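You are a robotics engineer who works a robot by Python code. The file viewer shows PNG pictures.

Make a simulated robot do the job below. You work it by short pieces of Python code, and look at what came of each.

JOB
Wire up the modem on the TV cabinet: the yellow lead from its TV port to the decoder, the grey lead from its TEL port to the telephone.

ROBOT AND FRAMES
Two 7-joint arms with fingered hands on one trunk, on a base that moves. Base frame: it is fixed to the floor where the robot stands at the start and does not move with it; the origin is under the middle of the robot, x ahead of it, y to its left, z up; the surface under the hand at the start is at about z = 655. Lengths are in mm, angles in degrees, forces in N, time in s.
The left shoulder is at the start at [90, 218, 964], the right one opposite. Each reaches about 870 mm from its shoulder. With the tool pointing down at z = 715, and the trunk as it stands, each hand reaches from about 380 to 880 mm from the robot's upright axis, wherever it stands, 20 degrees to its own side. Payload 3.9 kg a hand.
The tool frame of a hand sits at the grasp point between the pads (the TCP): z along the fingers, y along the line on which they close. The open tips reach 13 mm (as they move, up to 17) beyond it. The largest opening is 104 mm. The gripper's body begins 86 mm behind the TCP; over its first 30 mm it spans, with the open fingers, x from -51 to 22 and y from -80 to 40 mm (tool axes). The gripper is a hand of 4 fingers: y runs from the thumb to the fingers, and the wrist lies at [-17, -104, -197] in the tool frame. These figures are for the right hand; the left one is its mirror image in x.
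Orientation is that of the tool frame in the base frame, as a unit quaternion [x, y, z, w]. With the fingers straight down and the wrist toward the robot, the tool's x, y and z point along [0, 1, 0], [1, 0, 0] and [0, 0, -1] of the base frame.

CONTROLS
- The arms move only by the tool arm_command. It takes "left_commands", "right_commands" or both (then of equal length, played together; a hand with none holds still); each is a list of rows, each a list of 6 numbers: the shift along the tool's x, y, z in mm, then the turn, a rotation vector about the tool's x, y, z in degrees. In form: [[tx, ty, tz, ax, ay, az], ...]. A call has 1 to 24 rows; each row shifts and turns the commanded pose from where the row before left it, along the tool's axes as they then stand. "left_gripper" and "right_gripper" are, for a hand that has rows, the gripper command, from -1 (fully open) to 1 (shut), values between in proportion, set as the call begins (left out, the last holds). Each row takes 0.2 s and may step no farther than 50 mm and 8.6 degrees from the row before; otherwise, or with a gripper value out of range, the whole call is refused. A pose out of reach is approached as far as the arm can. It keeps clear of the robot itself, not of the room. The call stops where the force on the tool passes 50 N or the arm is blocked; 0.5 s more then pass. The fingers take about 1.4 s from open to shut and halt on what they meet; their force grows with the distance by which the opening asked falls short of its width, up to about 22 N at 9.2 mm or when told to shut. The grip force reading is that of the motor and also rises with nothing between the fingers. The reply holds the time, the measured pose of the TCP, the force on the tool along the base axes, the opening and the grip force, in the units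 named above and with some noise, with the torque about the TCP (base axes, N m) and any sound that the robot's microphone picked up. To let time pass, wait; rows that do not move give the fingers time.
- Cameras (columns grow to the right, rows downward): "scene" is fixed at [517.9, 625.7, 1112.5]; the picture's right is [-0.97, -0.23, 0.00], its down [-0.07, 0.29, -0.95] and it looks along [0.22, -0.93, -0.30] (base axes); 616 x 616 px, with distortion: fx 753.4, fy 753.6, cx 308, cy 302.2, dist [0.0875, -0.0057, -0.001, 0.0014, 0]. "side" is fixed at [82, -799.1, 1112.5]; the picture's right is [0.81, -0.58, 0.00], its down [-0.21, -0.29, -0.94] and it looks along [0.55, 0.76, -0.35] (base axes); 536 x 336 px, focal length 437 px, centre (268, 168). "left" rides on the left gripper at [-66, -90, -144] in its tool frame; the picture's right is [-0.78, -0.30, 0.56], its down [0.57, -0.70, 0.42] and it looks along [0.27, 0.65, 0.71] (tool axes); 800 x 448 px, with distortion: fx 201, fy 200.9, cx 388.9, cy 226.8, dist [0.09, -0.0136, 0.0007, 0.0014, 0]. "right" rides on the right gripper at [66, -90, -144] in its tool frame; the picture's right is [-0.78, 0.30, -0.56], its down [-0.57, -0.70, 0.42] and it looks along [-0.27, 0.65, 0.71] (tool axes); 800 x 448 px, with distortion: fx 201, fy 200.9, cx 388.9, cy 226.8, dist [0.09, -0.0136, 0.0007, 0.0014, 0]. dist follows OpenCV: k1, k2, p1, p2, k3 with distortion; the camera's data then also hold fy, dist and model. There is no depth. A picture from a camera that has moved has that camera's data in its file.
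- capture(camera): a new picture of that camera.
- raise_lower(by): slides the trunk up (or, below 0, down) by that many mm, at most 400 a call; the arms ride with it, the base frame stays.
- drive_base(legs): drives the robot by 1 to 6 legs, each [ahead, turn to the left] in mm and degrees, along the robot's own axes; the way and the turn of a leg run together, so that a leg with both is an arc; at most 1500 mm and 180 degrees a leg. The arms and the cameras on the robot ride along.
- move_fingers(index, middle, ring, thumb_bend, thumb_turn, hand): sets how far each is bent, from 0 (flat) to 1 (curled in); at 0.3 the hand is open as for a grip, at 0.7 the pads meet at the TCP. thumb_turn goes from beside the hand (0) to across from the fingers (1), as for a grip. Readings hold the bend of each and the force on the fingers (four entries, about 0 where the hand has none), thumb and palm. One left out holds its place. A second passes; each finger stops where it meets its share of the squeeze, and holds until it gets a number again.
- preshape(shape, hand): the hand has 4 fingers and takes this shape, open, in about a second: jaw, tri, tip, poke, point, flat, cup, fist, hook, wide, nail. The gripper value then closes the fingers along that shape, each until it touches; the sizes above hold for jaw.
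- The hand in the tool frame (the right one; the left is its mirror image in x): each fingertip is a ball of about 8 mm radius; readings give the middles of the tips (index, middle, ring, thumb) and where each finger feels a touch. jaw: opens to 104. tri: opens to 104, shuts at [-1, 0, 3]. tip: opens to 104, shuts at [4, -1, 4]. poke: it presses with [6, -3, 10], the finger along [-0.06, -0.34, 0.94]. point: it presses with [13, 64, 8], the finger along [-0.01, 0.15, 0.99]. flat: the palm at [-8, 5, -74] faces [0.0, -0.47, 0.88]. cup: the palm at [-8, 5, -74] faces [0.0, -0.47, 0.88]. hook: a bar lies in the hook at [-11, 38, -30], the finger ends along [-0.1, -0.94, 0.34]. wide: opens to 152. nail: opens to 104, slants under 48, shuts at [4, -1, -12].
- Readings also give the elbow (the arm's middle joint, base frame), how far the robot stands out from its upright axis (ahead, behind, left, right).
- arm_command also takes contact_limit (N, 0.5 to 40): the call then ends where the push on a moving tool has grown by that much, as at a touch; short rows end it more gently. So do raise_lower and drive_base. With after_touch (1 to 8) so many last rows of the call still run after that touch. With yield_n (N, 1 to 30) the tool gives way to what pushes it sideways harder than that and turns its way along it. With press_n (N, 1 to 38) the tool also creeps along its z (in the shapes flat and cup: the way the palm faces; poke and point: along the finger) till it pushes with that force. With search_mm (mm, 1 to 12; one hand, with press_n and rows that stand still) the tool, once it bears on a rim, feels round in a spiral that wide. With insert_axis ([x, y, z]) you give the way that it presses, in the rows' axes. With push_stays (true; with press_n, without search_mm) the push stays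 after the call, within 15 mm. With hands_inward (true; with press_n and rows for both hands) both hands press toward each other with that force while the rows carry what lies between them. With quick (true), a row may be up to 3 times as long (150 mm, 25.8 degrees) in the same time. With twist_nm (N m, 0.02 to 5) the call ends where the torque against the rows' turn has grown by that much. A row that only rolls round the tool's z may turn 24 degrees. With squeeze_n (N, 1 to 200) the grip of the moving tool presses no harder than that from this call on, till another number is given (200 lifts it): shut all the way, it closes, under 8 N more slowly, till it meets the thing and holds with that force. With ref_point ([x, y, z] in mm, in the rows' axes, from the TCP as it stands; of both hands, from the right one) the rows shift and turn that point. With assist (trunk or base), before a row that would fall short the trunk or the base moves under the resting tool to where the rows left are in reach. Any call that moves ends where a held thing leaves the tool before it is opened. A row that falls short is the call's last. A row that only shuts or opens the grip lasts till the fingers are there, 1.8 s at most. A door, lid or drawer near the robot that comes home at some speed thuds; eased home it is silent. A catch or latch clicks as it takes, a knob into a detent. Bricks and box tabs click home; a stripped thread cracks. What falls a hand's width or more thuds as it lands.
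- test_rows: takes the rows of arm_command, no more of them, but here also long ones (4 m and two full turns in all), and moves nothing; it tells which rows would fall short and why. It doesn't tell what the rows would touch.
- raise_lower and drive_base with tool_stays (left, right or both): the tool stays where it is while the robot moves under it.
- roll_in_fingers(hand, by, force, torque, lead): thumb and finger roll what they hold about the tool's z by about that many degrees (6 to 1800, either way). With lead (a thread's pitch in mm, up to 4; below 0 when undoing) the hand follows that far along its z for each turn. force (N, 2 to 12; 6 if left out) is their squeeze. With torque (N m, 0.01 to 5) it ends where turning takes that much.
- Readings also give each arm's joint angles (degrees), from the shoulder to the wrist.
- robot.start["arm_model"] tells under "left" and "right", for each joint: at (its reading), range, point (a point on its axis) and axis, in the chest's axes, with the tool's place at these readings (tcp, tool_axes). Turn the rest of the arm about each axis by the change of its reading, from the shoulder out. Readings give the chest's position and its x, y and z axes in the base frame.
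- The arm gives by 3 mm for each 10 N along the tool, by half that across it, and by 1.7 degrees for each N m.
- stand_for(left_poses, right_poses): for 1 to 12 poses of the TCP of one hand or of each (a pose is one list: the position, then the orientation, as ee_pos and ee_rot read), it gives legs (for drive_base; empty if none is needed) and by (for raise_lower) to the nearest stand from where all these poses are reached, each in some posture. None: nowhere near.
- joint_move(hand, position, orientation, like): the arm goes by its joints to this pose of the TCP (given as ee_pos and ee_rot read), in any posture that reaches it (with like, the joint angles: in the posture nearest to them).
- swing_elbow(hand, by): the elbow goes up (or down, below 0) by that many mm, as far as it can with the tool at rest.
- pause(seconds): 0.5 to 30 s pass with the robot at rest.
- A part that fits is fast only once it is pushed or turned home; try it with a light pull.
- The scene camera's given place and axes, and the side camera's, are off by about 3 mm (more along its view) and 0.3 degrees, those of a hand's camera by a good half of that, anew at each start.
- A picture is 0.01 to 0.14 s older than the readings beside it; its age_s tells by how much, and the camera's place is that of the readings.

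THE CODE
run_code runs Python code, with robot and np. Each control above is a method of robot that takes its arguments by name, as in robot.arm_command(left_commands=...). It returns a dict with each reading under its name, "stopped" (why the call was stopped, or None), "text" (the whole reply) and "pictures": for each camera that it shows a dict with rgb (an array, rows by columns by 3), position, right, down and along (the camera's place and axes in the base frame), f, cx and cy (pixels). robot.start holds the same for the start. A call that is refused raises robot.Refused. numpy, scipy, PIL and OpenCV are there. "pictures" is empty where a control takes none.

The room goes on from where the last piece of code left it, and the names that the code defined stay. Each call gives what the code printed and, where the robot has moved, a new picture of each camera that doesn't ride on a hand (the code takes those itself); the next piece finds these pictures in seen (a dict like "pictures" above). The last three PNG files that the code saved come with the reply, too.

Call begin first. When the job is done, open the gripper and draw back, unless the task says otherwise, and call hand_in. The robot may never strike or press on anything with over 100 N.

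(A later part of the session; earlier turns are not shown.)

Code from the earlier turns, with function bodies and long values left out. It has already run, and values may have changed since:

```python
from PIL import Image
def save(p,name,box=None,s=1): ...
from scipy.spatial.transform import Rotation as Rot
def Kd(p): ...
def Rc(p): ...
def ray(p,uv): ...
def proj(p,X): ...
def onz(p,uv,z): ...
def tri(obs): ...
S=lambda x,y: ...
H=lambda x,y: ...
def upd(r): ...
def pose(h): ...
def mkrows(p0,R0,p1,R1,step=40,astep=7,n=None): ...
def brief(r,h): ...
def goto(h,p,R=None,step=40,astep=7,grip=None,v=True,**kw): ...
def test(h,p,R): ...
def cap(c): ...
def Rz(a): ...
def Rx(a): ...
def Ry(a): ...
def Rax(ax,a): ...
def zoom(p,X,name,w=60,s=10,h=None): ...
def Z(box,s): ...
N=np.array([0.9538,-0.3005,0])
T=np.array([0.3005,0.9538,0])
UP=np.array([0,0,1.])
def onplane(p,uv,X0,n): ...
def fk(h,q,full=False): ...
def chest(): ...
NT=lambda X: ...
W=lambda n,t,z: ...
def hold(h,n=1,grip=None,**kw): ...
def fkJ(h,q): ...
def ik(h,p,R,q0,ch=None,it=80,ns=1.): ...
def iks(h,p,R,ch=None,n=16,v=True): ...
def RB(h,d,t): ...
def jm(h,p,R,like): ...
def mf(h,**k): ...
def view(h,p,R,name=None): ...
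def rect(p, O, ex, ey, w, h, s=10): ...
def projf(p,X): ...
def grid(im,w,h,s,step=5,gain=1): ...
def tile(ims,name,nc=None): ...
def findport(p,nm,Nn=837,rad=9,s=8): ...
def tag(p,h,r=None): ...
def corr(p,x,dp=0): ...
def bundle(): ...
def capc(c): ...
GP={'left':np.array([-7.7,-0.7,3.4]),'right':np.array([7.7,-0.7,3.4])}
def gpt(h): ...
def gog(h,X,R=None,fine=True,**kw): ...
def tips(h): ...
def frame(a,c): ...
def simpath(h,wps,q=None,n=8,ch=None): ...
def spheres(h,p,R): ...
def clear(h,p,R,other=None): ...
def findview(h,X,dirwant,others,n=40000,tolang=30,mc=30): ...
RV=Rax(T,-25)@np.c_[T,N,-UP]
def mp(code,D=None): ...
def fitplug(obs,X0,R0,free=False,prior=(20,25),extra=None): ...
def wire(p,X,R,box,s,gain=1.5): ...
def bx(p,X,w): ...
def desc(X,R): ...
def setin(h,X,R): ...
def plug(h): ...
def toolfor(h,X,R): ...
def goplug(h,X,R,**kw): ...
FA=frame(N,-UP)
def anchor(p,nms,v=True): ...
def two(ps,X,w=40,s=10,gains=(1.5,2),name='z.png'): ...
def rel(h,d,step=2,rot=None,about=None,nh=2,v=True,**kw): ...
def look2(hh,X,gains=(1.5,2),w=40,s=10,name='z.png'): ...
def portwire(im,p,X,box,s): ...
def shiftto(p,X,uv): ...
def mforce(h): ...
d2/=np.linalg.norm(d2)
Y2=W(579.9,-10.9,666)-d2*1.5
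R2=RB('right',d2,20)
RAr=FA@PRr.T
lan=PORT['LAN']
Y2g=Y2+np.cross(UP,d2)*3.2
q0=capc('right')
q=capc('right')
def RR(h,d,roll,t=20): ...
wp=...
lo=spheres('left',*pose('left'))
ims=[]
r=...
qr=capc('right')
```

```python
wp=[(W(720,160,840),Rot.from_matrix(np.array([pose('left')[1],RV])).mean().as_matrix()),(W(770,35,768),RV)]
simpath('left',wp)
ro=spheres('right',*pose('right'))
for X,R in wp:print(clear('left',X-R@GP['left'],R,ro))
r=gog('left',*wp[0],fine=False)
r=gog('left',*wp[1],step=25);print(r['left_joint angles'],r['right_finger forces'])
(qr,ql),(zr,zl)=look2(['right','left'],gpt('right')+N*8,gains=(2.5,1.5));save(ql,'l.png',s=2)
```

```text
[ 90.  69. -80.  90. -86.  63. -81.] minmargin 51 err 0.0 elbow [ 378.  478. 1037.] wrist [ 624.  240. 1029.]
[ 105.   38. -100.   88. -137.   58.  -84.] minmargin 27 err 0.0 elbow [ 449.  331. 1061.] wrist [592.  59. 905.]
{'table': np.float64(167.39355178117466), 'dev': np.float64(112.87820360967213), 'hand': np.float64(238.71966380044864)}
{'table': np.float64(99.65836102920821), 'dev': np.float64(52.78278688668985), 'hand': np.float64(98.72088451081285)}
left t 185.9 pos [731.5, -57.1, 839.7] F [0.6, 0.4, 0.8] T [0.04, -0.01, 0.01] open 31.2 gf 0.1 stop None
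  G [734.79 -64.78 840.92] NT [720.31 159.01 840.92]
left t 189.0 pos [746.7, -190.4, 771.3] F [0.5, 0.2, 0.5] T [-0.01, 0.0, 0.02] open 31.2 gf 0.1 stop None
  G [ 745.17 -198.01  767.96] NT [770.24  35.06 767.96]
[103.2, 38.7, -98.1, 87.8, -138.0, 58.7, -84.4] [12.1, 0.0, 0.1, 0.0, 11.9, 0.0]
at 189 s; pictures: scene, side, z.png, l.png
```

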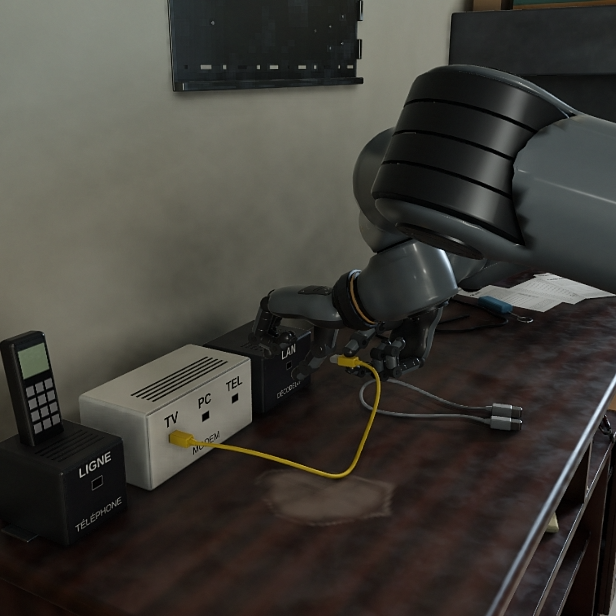

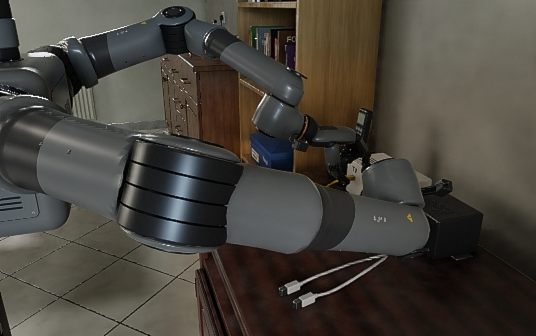

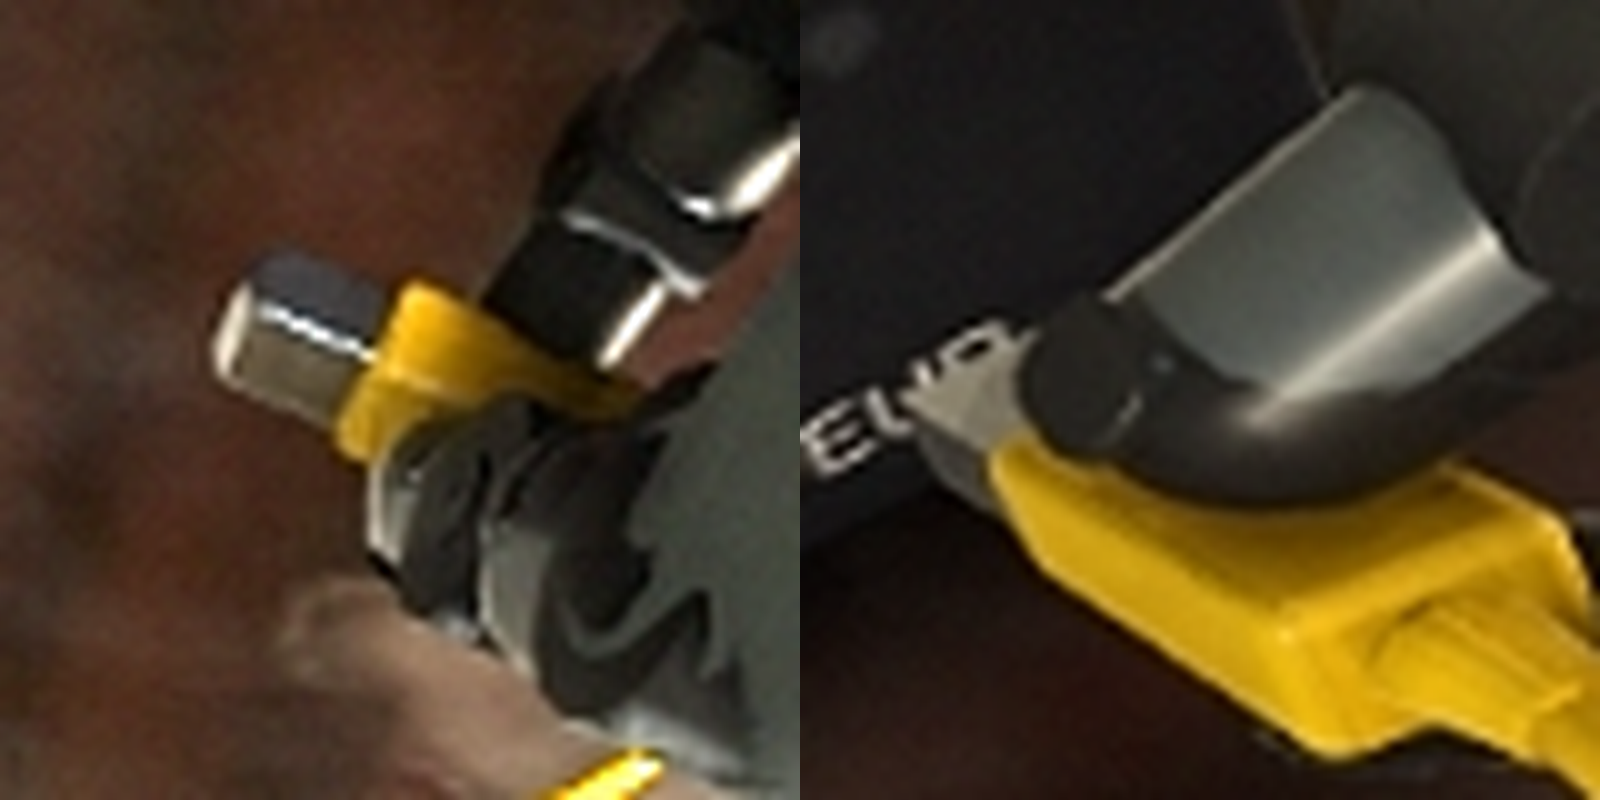

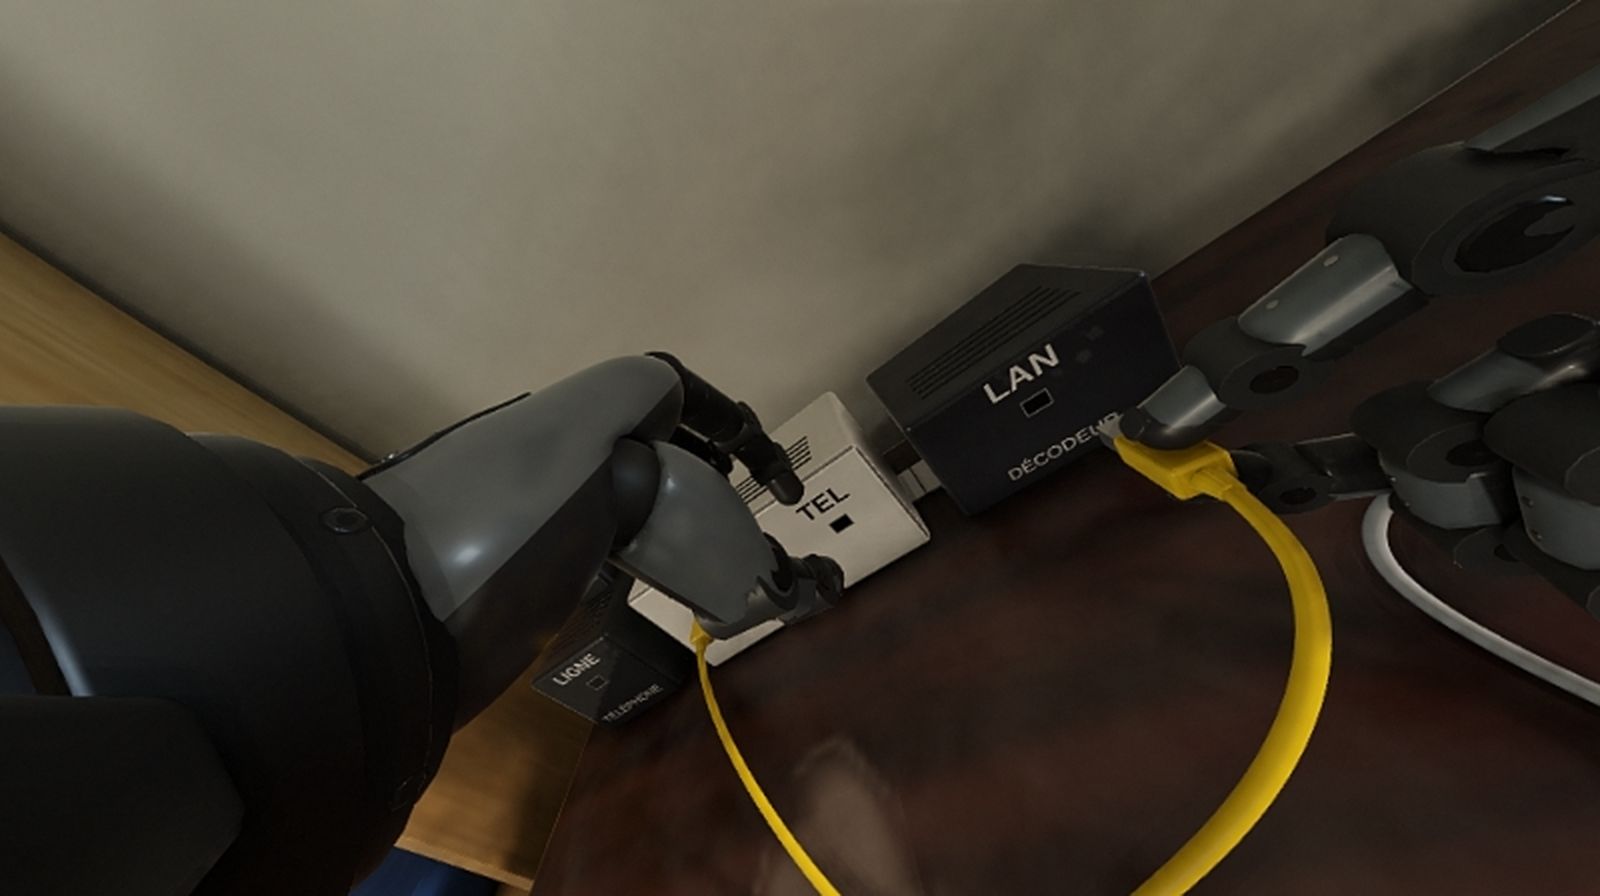

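```python
ql2=anchor(ql,['LAN','TEL']);qr2=anchor(qr,['LAN','TEL'])
obs=[(qr2,c,zr(*u)) for c,u in {'N++':(275,250),'N+-':(252,300),'N--':(228,378),'F++':(408,280),'F+-':(378,365),'F--':(335,448),'B++':(645,385)}.items()]
obs+=[(ql2,c,zl(*u)) for c,u in {'B--':(1288,632),'B+-':(1550,515),'B-+':(1325,758),'B++':(1595,615),'F--':(992,458),'F-+':(1038,565),'N--':(905,400),'N-+':(940,475)}.items()]
X,R=fitplug(obs,gpt('right')+N*15,FA);desc(X,R);setin('right',X,R)
print(clear('right',*toolfor('right',lan,FA)))
r=goplug('right',lan-N*33+UP*18,FA,step=10,astep=3)
r=goplug('right',lan-N*28,FA,step=2,contact_limit=2.5)
(qr,ql),(zr,zl)=look2(['right','left'],lan-N*22,gains=(2.5,2))
```

```text
left LAN (0.94, array([837.83, -87.88, 707.38]))
left TEL (0.99, array([837.83,  41.63, 707.62]))
 shift [-1.3  -0.28 -1.09]
right LAN (0.9, array([837.83, -87.88, 706.62]))
right TEL (0.94, array([837.83,  41.25, 707.75]))
 shift [-0.23 -0.14 -1.53]
rms px 0.93 sd [0.17 0.19 0.2  1.25 0.54 0.59] 
front [752.58 -82.61 732.74] a [ 0.99 -0.08 -0.07] b [-0.08 -1.   -0.03] c [-0.07  0.03 -1.  ] yaw -4.7 pitch -4.2 roll(b up) -1.5
in tool [19.12  4.73 11.17] [ 0.96 -0.04  0.28] [-0.    0.99  0.13]
{'table': np.float64(2.204558379090372), 'dev': np.float64(-0.5920766979166956)}
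right t 192.3 pos [719.5, -322.9, 729.0] F [0.5, -0.1, 1.0] T [0.01, 0.02, -0.03] open 7.5 gf 12.3 stop None
  G [ 727.82 -324.32  729.22] NT [791.66 -90.62 729.22]
front [804.56 -87.15 722.79] a [ 1. -0. -0.] b [-0. -1.  0.] c [-0. -0. -1.] yaw -0.0 pitch -0.2 roll(b up) 0.0
  fingers [12.1, 0.0, 0.0, 0.0, 11.9, 0.0] [[8.4, 9.8, 2.9], None, None, [9.3, -2.0, 3.2]]
right t 196.2 pos [723.7, -327.2, 712.4] F [0.4, -0.3, -0.2] T [0.0, 0.02, -0.01] open 7.5 gf 11.8 stop None
  G [ 732.02 -328.62  712.62] NT [796.95 -93.46 712.62]
front [809.86 -90.01 706.18] a [ 1. -0. -0.] b [-0. -1.  0.] c [-0. -0. -1.] yaw -0.0 pitch -0.2 roll(b up) 0.1
  fingers [12.2, 0.0, 0.0, 0.0, 11.9, 0.0] [[7.5, 10.0, 3.0], None, None, [9.0, -1.9, 3.3]]
at 196 s; pictures: scene, side, z.png
```

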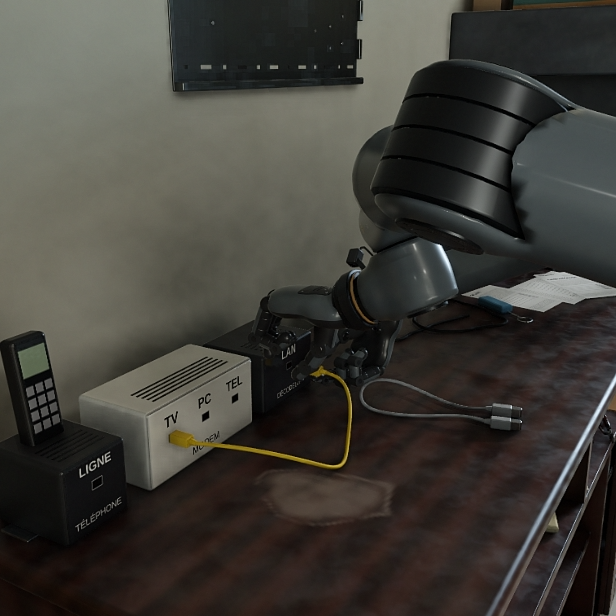

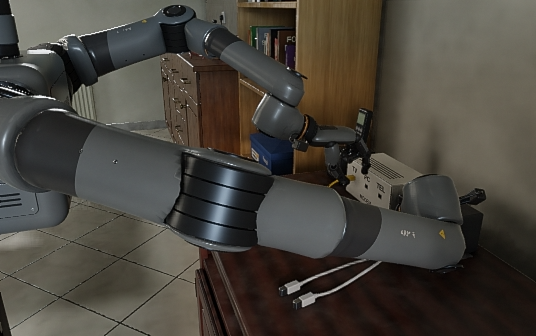

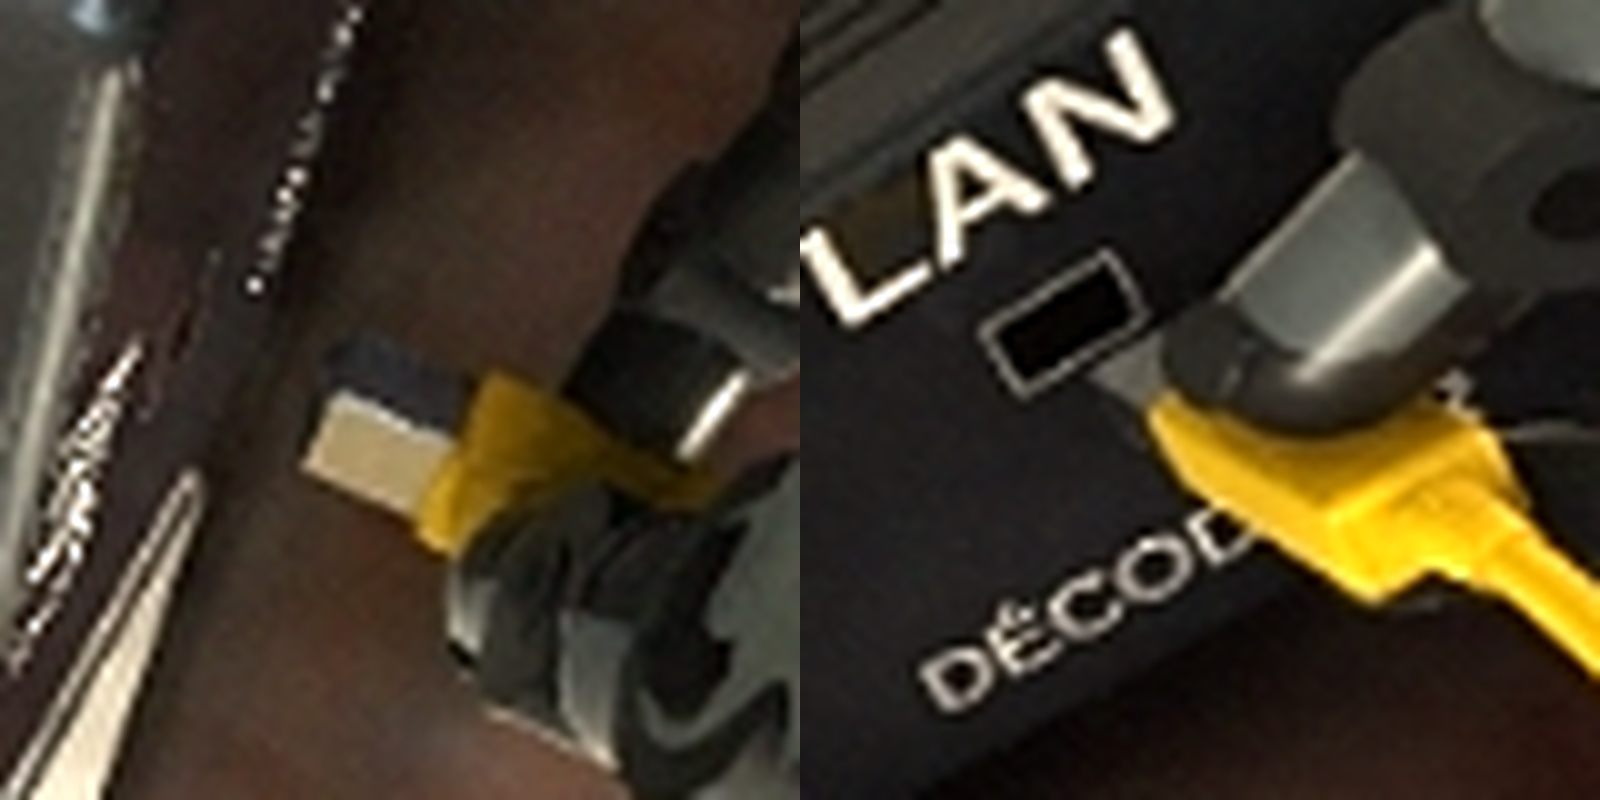

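```python
ql2=anchor(ql,['LAN','TEL']);qr2=shiftto(qr,lan,zr(181,335))
obs=[(qr2,c,zr(*u)) for c,u in {'N++':(358,335),'N+-':(335,392),'N--':(305,465),'F++':(488,372),'F+-':(458,455),'F--':(415,535),'B++':(718,482)}.items()]
obs+=[(ql2,c,zl(*u)) for c,u in {'B--':(1335,520),'B+-':(1490,428),'B-+':(1372,603),'B++':(1528,503),'F--':(1145,408),'F-+':(1182,482),'N--':(1085,375),'N-+':(1112,428)}.items()]
X,R=fitplug(obs,*plug('right'));desc(X,R);print('nose rel port',NT(X+R[:,0]*13-lan))
br=bx(qr,lan-N*22,40);bl=bx(ql,lan-N*22,40)
tile([portwire(wire(qr2,X,R,br,10,2.5),qr2,lan,br,10),portwire(wire(ql2,X,R,bl,10,2),ql2,lan,bl,10)],'z.png');setin('right',X,R)
```

```text
left LAN (0.9, array([837.83, -88.  , 707.5 ]))
left TEL (0.99, array([837.83,  41.5 , 707.75]))
 shift [-1.31 -0.16 -1.2 ]
shift [ 0.22 -1.28 -1.63]
rms px 0.49 sd [0.17 0.2  0.2  1.44 0.76 0.57] 
front [810.92 -88.81 706.24] a [ 1.    0.   -0.01] b [ 0.   -1.   -0.01] c [-0.01  0.01 -1.  ] yaw 0.1 pitch -0.3 roll(b up) -0.8
nose rel port [-13.45  -0.34   0.54]
in tool [19.79  4.47 12.59] [ 0.96 -0.03  0.28] [-0.01  0.99  0.15]
at 196 s; pictures: z.png
```

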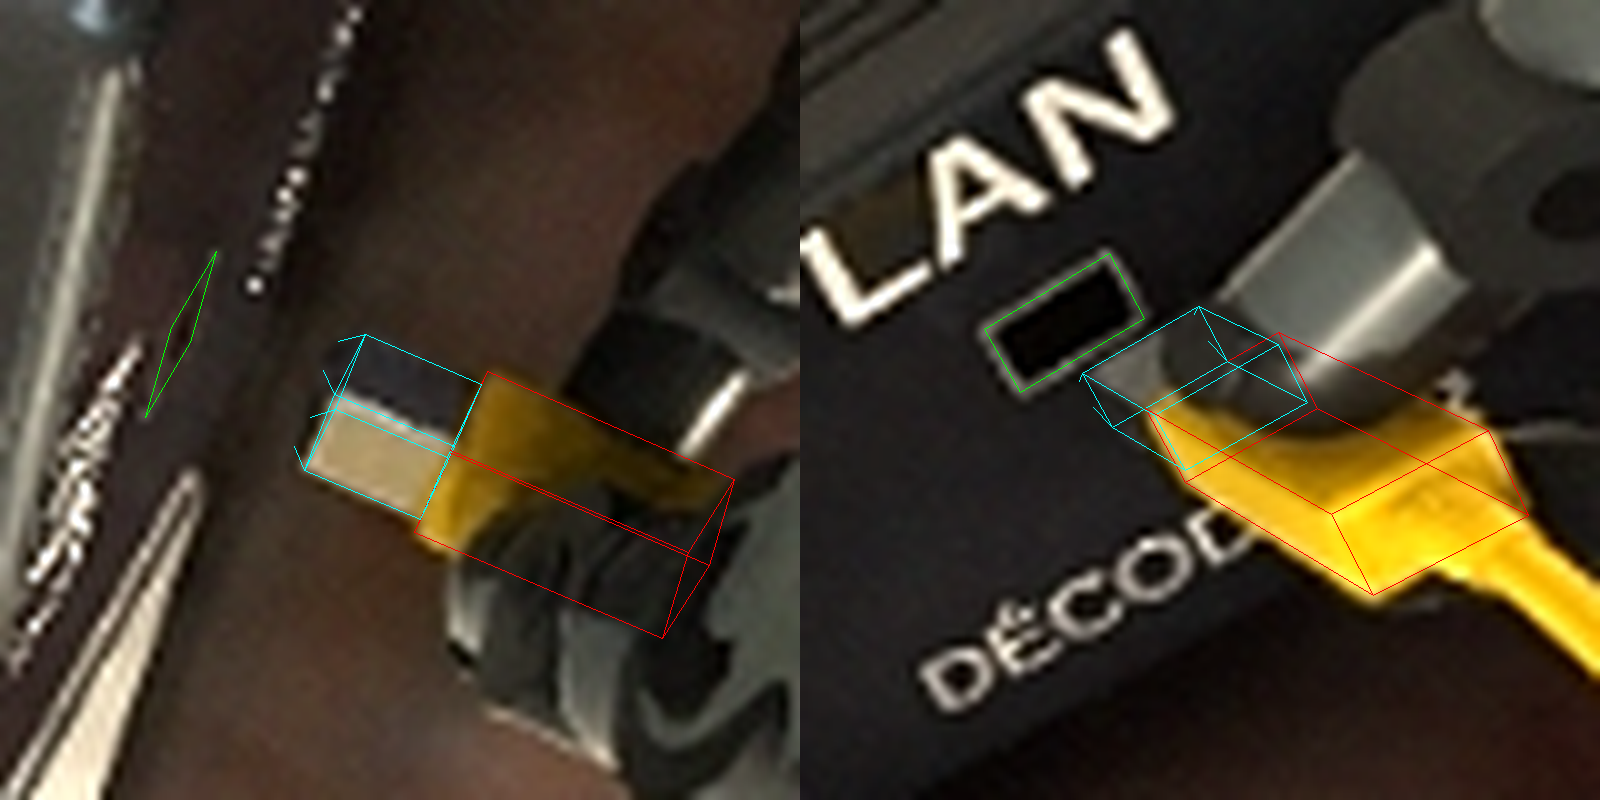

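```python
r=rel('right',N*10+T*0.4-UP*0.5,step=1.5,contact_limit=3)
r=rel('right',N*11,step=0.7,contact_limit=3)
print(r['right_fingertips'],r.get('right_touch'));desc(*plug('right'))
(qr,ql),(zr,zl)=look2(['right','left'],lan-N*12,gains=(2.5,2))
```

```text
right t 198.4 F(NTZ) [-1.26  0.02  0.1 ] ff [12.1, 0.0, 0.0, 0.1, 11.9, 0.0] stop None G [807.51 -92.02 712.32]
right t 201.6 F(NTZ) [-1.7   0.41  1.  ] ff [12.1, 0.1, 0.0, 0.0, 12.6, 0.0] stop stopped in row 13 (right hand): the force on the tool changed by as much as was asked; the commanded pose now lies on the row's line, as far along as the tool got G [815.99 -91.63 711.32]
[[8.2, 14.5, 4.3], [-10.2, -4.1, -45.0], [-30.7, -7.3, -54.7], [9.5, -8.5, 2.5]] [[8.2, 10.0, 3.0], None, None, [8.5, -2.1, 3.4]]
front [829.94 -86.93 704.94] a [ 1.    0.   -0.01] b [ 0.   -1.   -0.02] c [-0.01  0.02 -1.  ] yaw 0.3 pitch -0.4 roll(b up) -0.9
at 202 s; pictures: scene, side, z.png
```

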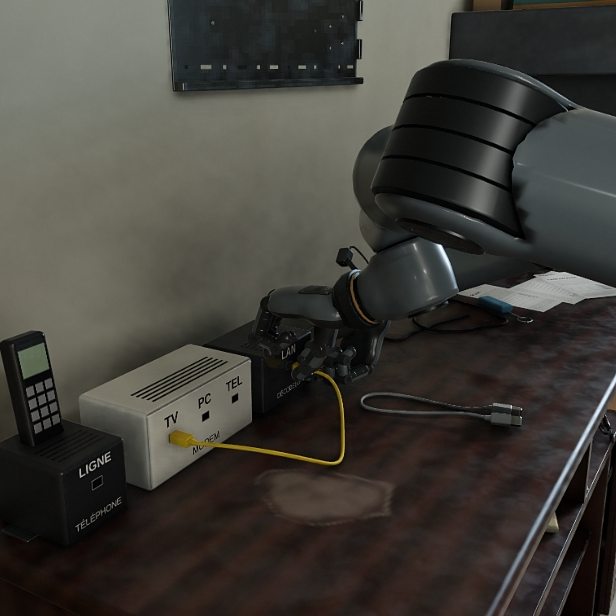

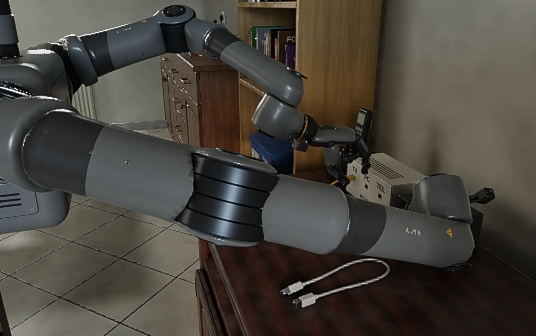

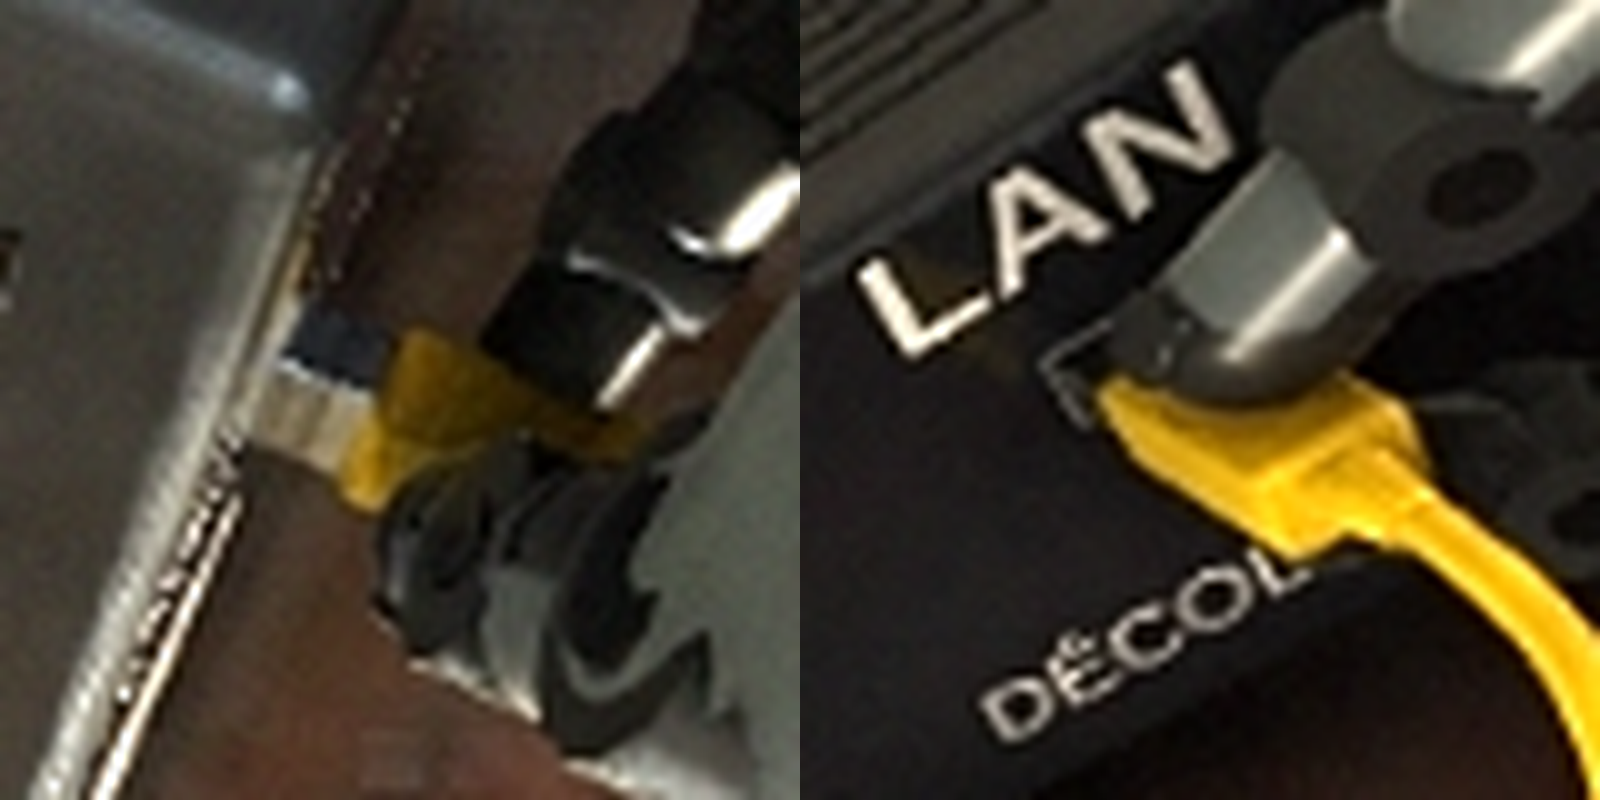

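```python
def pushin(h,side,nmax=12,fmax=14,dn=1.3):
    snapped=False
    for i in range(nmax):
        f=mforce(h)
        lat=np.clip((f[1]-side*0.25*(-f[0]))*0.3,-.5,.5);ver=np.clip(f[2]*0.2,-.4,.4)
        r=rel(h,N*dn+T*lat+UP*ver,step=0.7,nh=3,v=False);f=mforce(h)
        s=[l for l in r['text'].split('\n') if 'heard' in l]
        print(i,'F',f,'G',NT(gpt(h)),r[h+'_finger forces'],r.get(h+'_touch'),s,r['stopped'])
        if s:snapped=True;break
        if f[0]<-fmax or r['stopped']:break
    return snapped
sn=pushin('right',-1)
(qr,ql),(zr,zl)=look2(['right','left'],lan-N*12,gains=(2.5,2))
```

```text
0 F [-2.9  -0.78  0.33] G [816.28 -91.21 711.41] [12.3, 0.0, 0.0, 0.0, 12.7, 0.0] [[7.7, 10.1, 2.5], None, None, [8.7, -1.7, 3.3]] [] None
1 F [-2.74 -0.    0.17] G [816.77 -92.45 711.81] [12.3, 0.0, 0.0, 0.0, 12.6, 0.0] [[7.7, 10.3, 2.1], None, None, [8.9, -1.9, 3.7]] [] None
2 F [-4.24 -0.48 -0.56] G [816.93 -91.98 712.11] [12.6, 0.1, 0.0, 0.0, 12.3, 0.1] [[7.5, 10.7, 3.0], None, None, [8.7, -1.9, 3.1]] [] None
3 F [-5.34 -1.42  0.09] G [818.81 -91.28 711.31] [12.5, 0.0, 0.0, 0.0, 12.9, 0.0] [[7.9, 10.3, 3.6], None, None, [9.1, -1.7, 3.5]] [] None
4 F [-6.26 -1.16  0.21] G [819.16 -91.04 711.68] [12.8, 0.0, 0.1, 0.0, 12.5, 0.0] [[8.4, 11.2, 3.0], None, None, [7.6, -0.7, 2.5]] [] None
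5 F [-7.88 -1.61 -0.01] G [820.82 -92.31 712.1 ] [12.7, 0.0, 0.0, 0.1, 13.0, 0.0] [[8.3, 10.4, 2.8], None, None, [8.0, -1.5, 3.9]] [] None
6 F [-9.57 -1.74 -0.21] G [820.24 -92.8  712.19] [13.0, 0.0, 0.1, 0.0, 13.1, 0.0] [[8.4, 11.3, 2.7], None, None, [8.2, -1.2, 3.0]] [] None
7 F [-10.87  -2.18   0.25] G [820.55 -91.13 711.39] [13.2, 0.1, 0.0, 0.0, 13.3, 0.1] [[8.0, 11.0, 2.4], None, None, [7.9, -0.6, 2.9]] [] None
8 F [-11.82  -2.3    0.11] G [822.82 -91.68 711.47] [13.2, 0.0, 0.1, 0.1, 13.4, 0.0] [[8.5, 11.0, 3.3], None, None, [7.0, -0.6, 2.1]] [] None
9 F [-9.01 -2.39 -0.16] G [825.   -89.95 713.3 ] [13.0, 0.0, 0.0, 0.1, 13.1, 0.0] [[8.1, 10.6, 3.4], None, None, [6.8, -0.5, 2.0]] ['heard: snap'] None
at 213 s; pictures: scene, side, z.png
```

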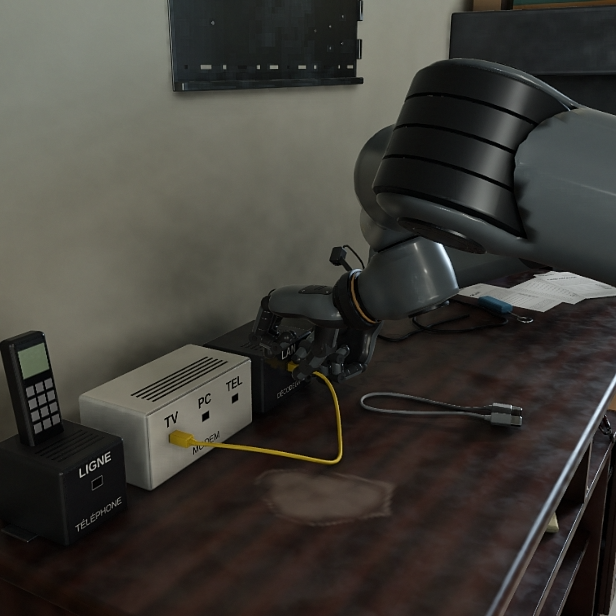

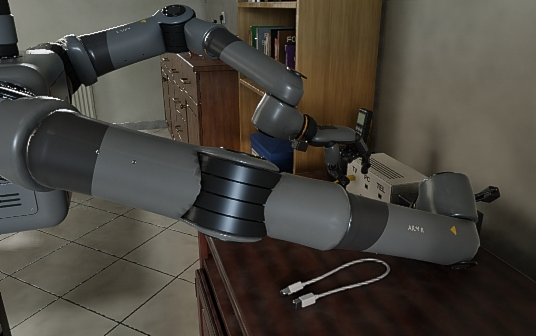

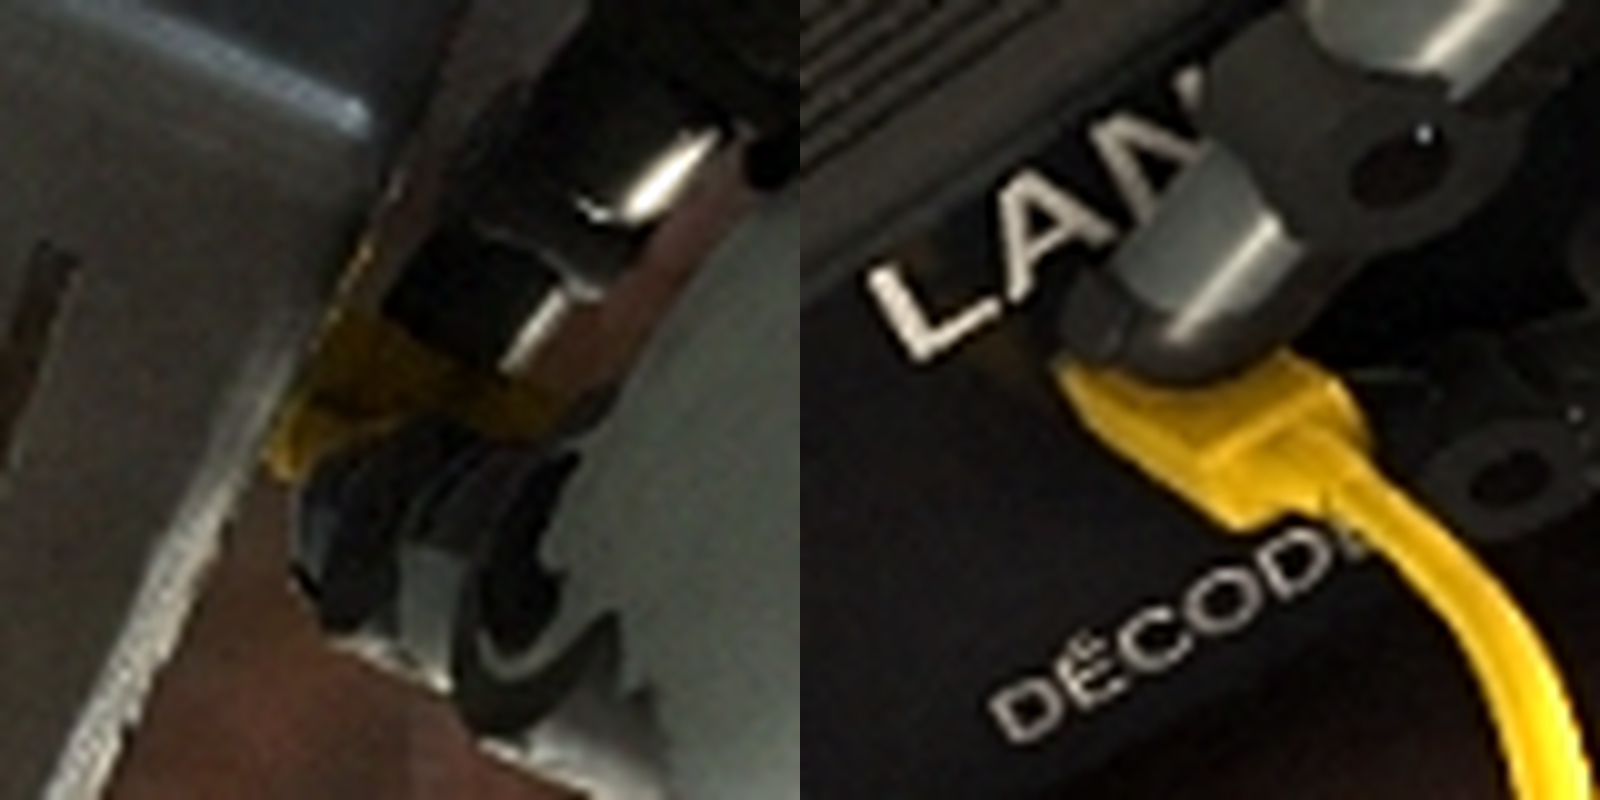

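```python
def pulltest(h):
    r=rel(h,N*1.0,step=0.5,nh=3,v=False);print('seat',mforce(h),NT(gpt(h)))
    for i in range(10):
        f=mforce(h)
        if f[0]>2:break
        r=rel(h,-N*(2.0 if f[0]<-5 else 1.0)+T*np.clip(f[1]*.3,-.7,.7)+UP*np.clip(f[2]*.3,-.6,.6),step=0.7,nh=3,v=False);print('  ',mforce(h),NT(gpt(h)),[l for l in r['text'].split('\n') if 'heard' in l])
    r=rel(h,N*0.8,step=0.8,nh=1)
pulltest('right')
r=mf('right',index=0.615,thumb_bend=0.58,thumb_turn=0.94)
print(r['right_force'])
r=rel('right',-T*28-N*6,step=3,contact_limit=3)
r=rel('right',-T*10-N*20+UP*30,step=5,contact_limit=3)
r=rel('right',-N*40+UP*60-T*30,step=15)
(qr,ql),_=look2(['right','left'],lan-N*12,gains=(2.5,2));save(qr,'r.png',s=2);save(ql,'l.png',s=2)
```

```text
seat [-8.86 -2.45  0.65] [825.84 -90.63 712.4 ]
   [-6.67 -1.56  0.33] [825.58 -90.8  712.41] []
   [-3.25 -0.89 -1.22] [825.24 -90.72 712.61] []
   [-0.11 -0.83  0.53] [824.71 -90.69 712.52] []
   [2.1  0.36 0.75] [824.19 -91.05 711.93] []
right t 219.8 F(NTZ) [1.31 0.52 1.8 ] ff [11.4, 0.0, 0.1, 0.0, 12.8, 0.1] stop None G [824.38 -90.99 711.83]
{'index': 0.615, 'thumb_bend': 0.58, 'thumb_turn': 0.94} -> [0.61, 0.93, 0.95, 0.56, 0.94] idx [8.6, 20.0, 4.1] th [9.0, -27.7, 2.9] [0.1, 0.1, 0.0, 0.0, 0.1, 0.0] 32.9
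[0.2, 0.0, 0.5]
right t 223.3 F(NTZ) [ 0.76 -0.08  0.2 ] ff [0.0, 0.0, 0.0, 0.0, 0.0, 0.0] stop None G [ 818.29 -118.93  711.22]
right t 225.5 F(NTZ) [-0.57  0.14 -0.5 ] ff [0.1, 0.0, 0.1, 0.0, 0.0, 0.0] stop None G [ 799.25 -128.38  741.82]
right t 227.3 F(NTZ) [-0.21  0.98 -0.6 ] ff [0.0, 0.0, 0.0, 0.0, 0.0, 0.0] stop None G [ 758.6  -159.44  802.22]
at 227 s; pictures: scene, side, z.png, r.png, l.png
```

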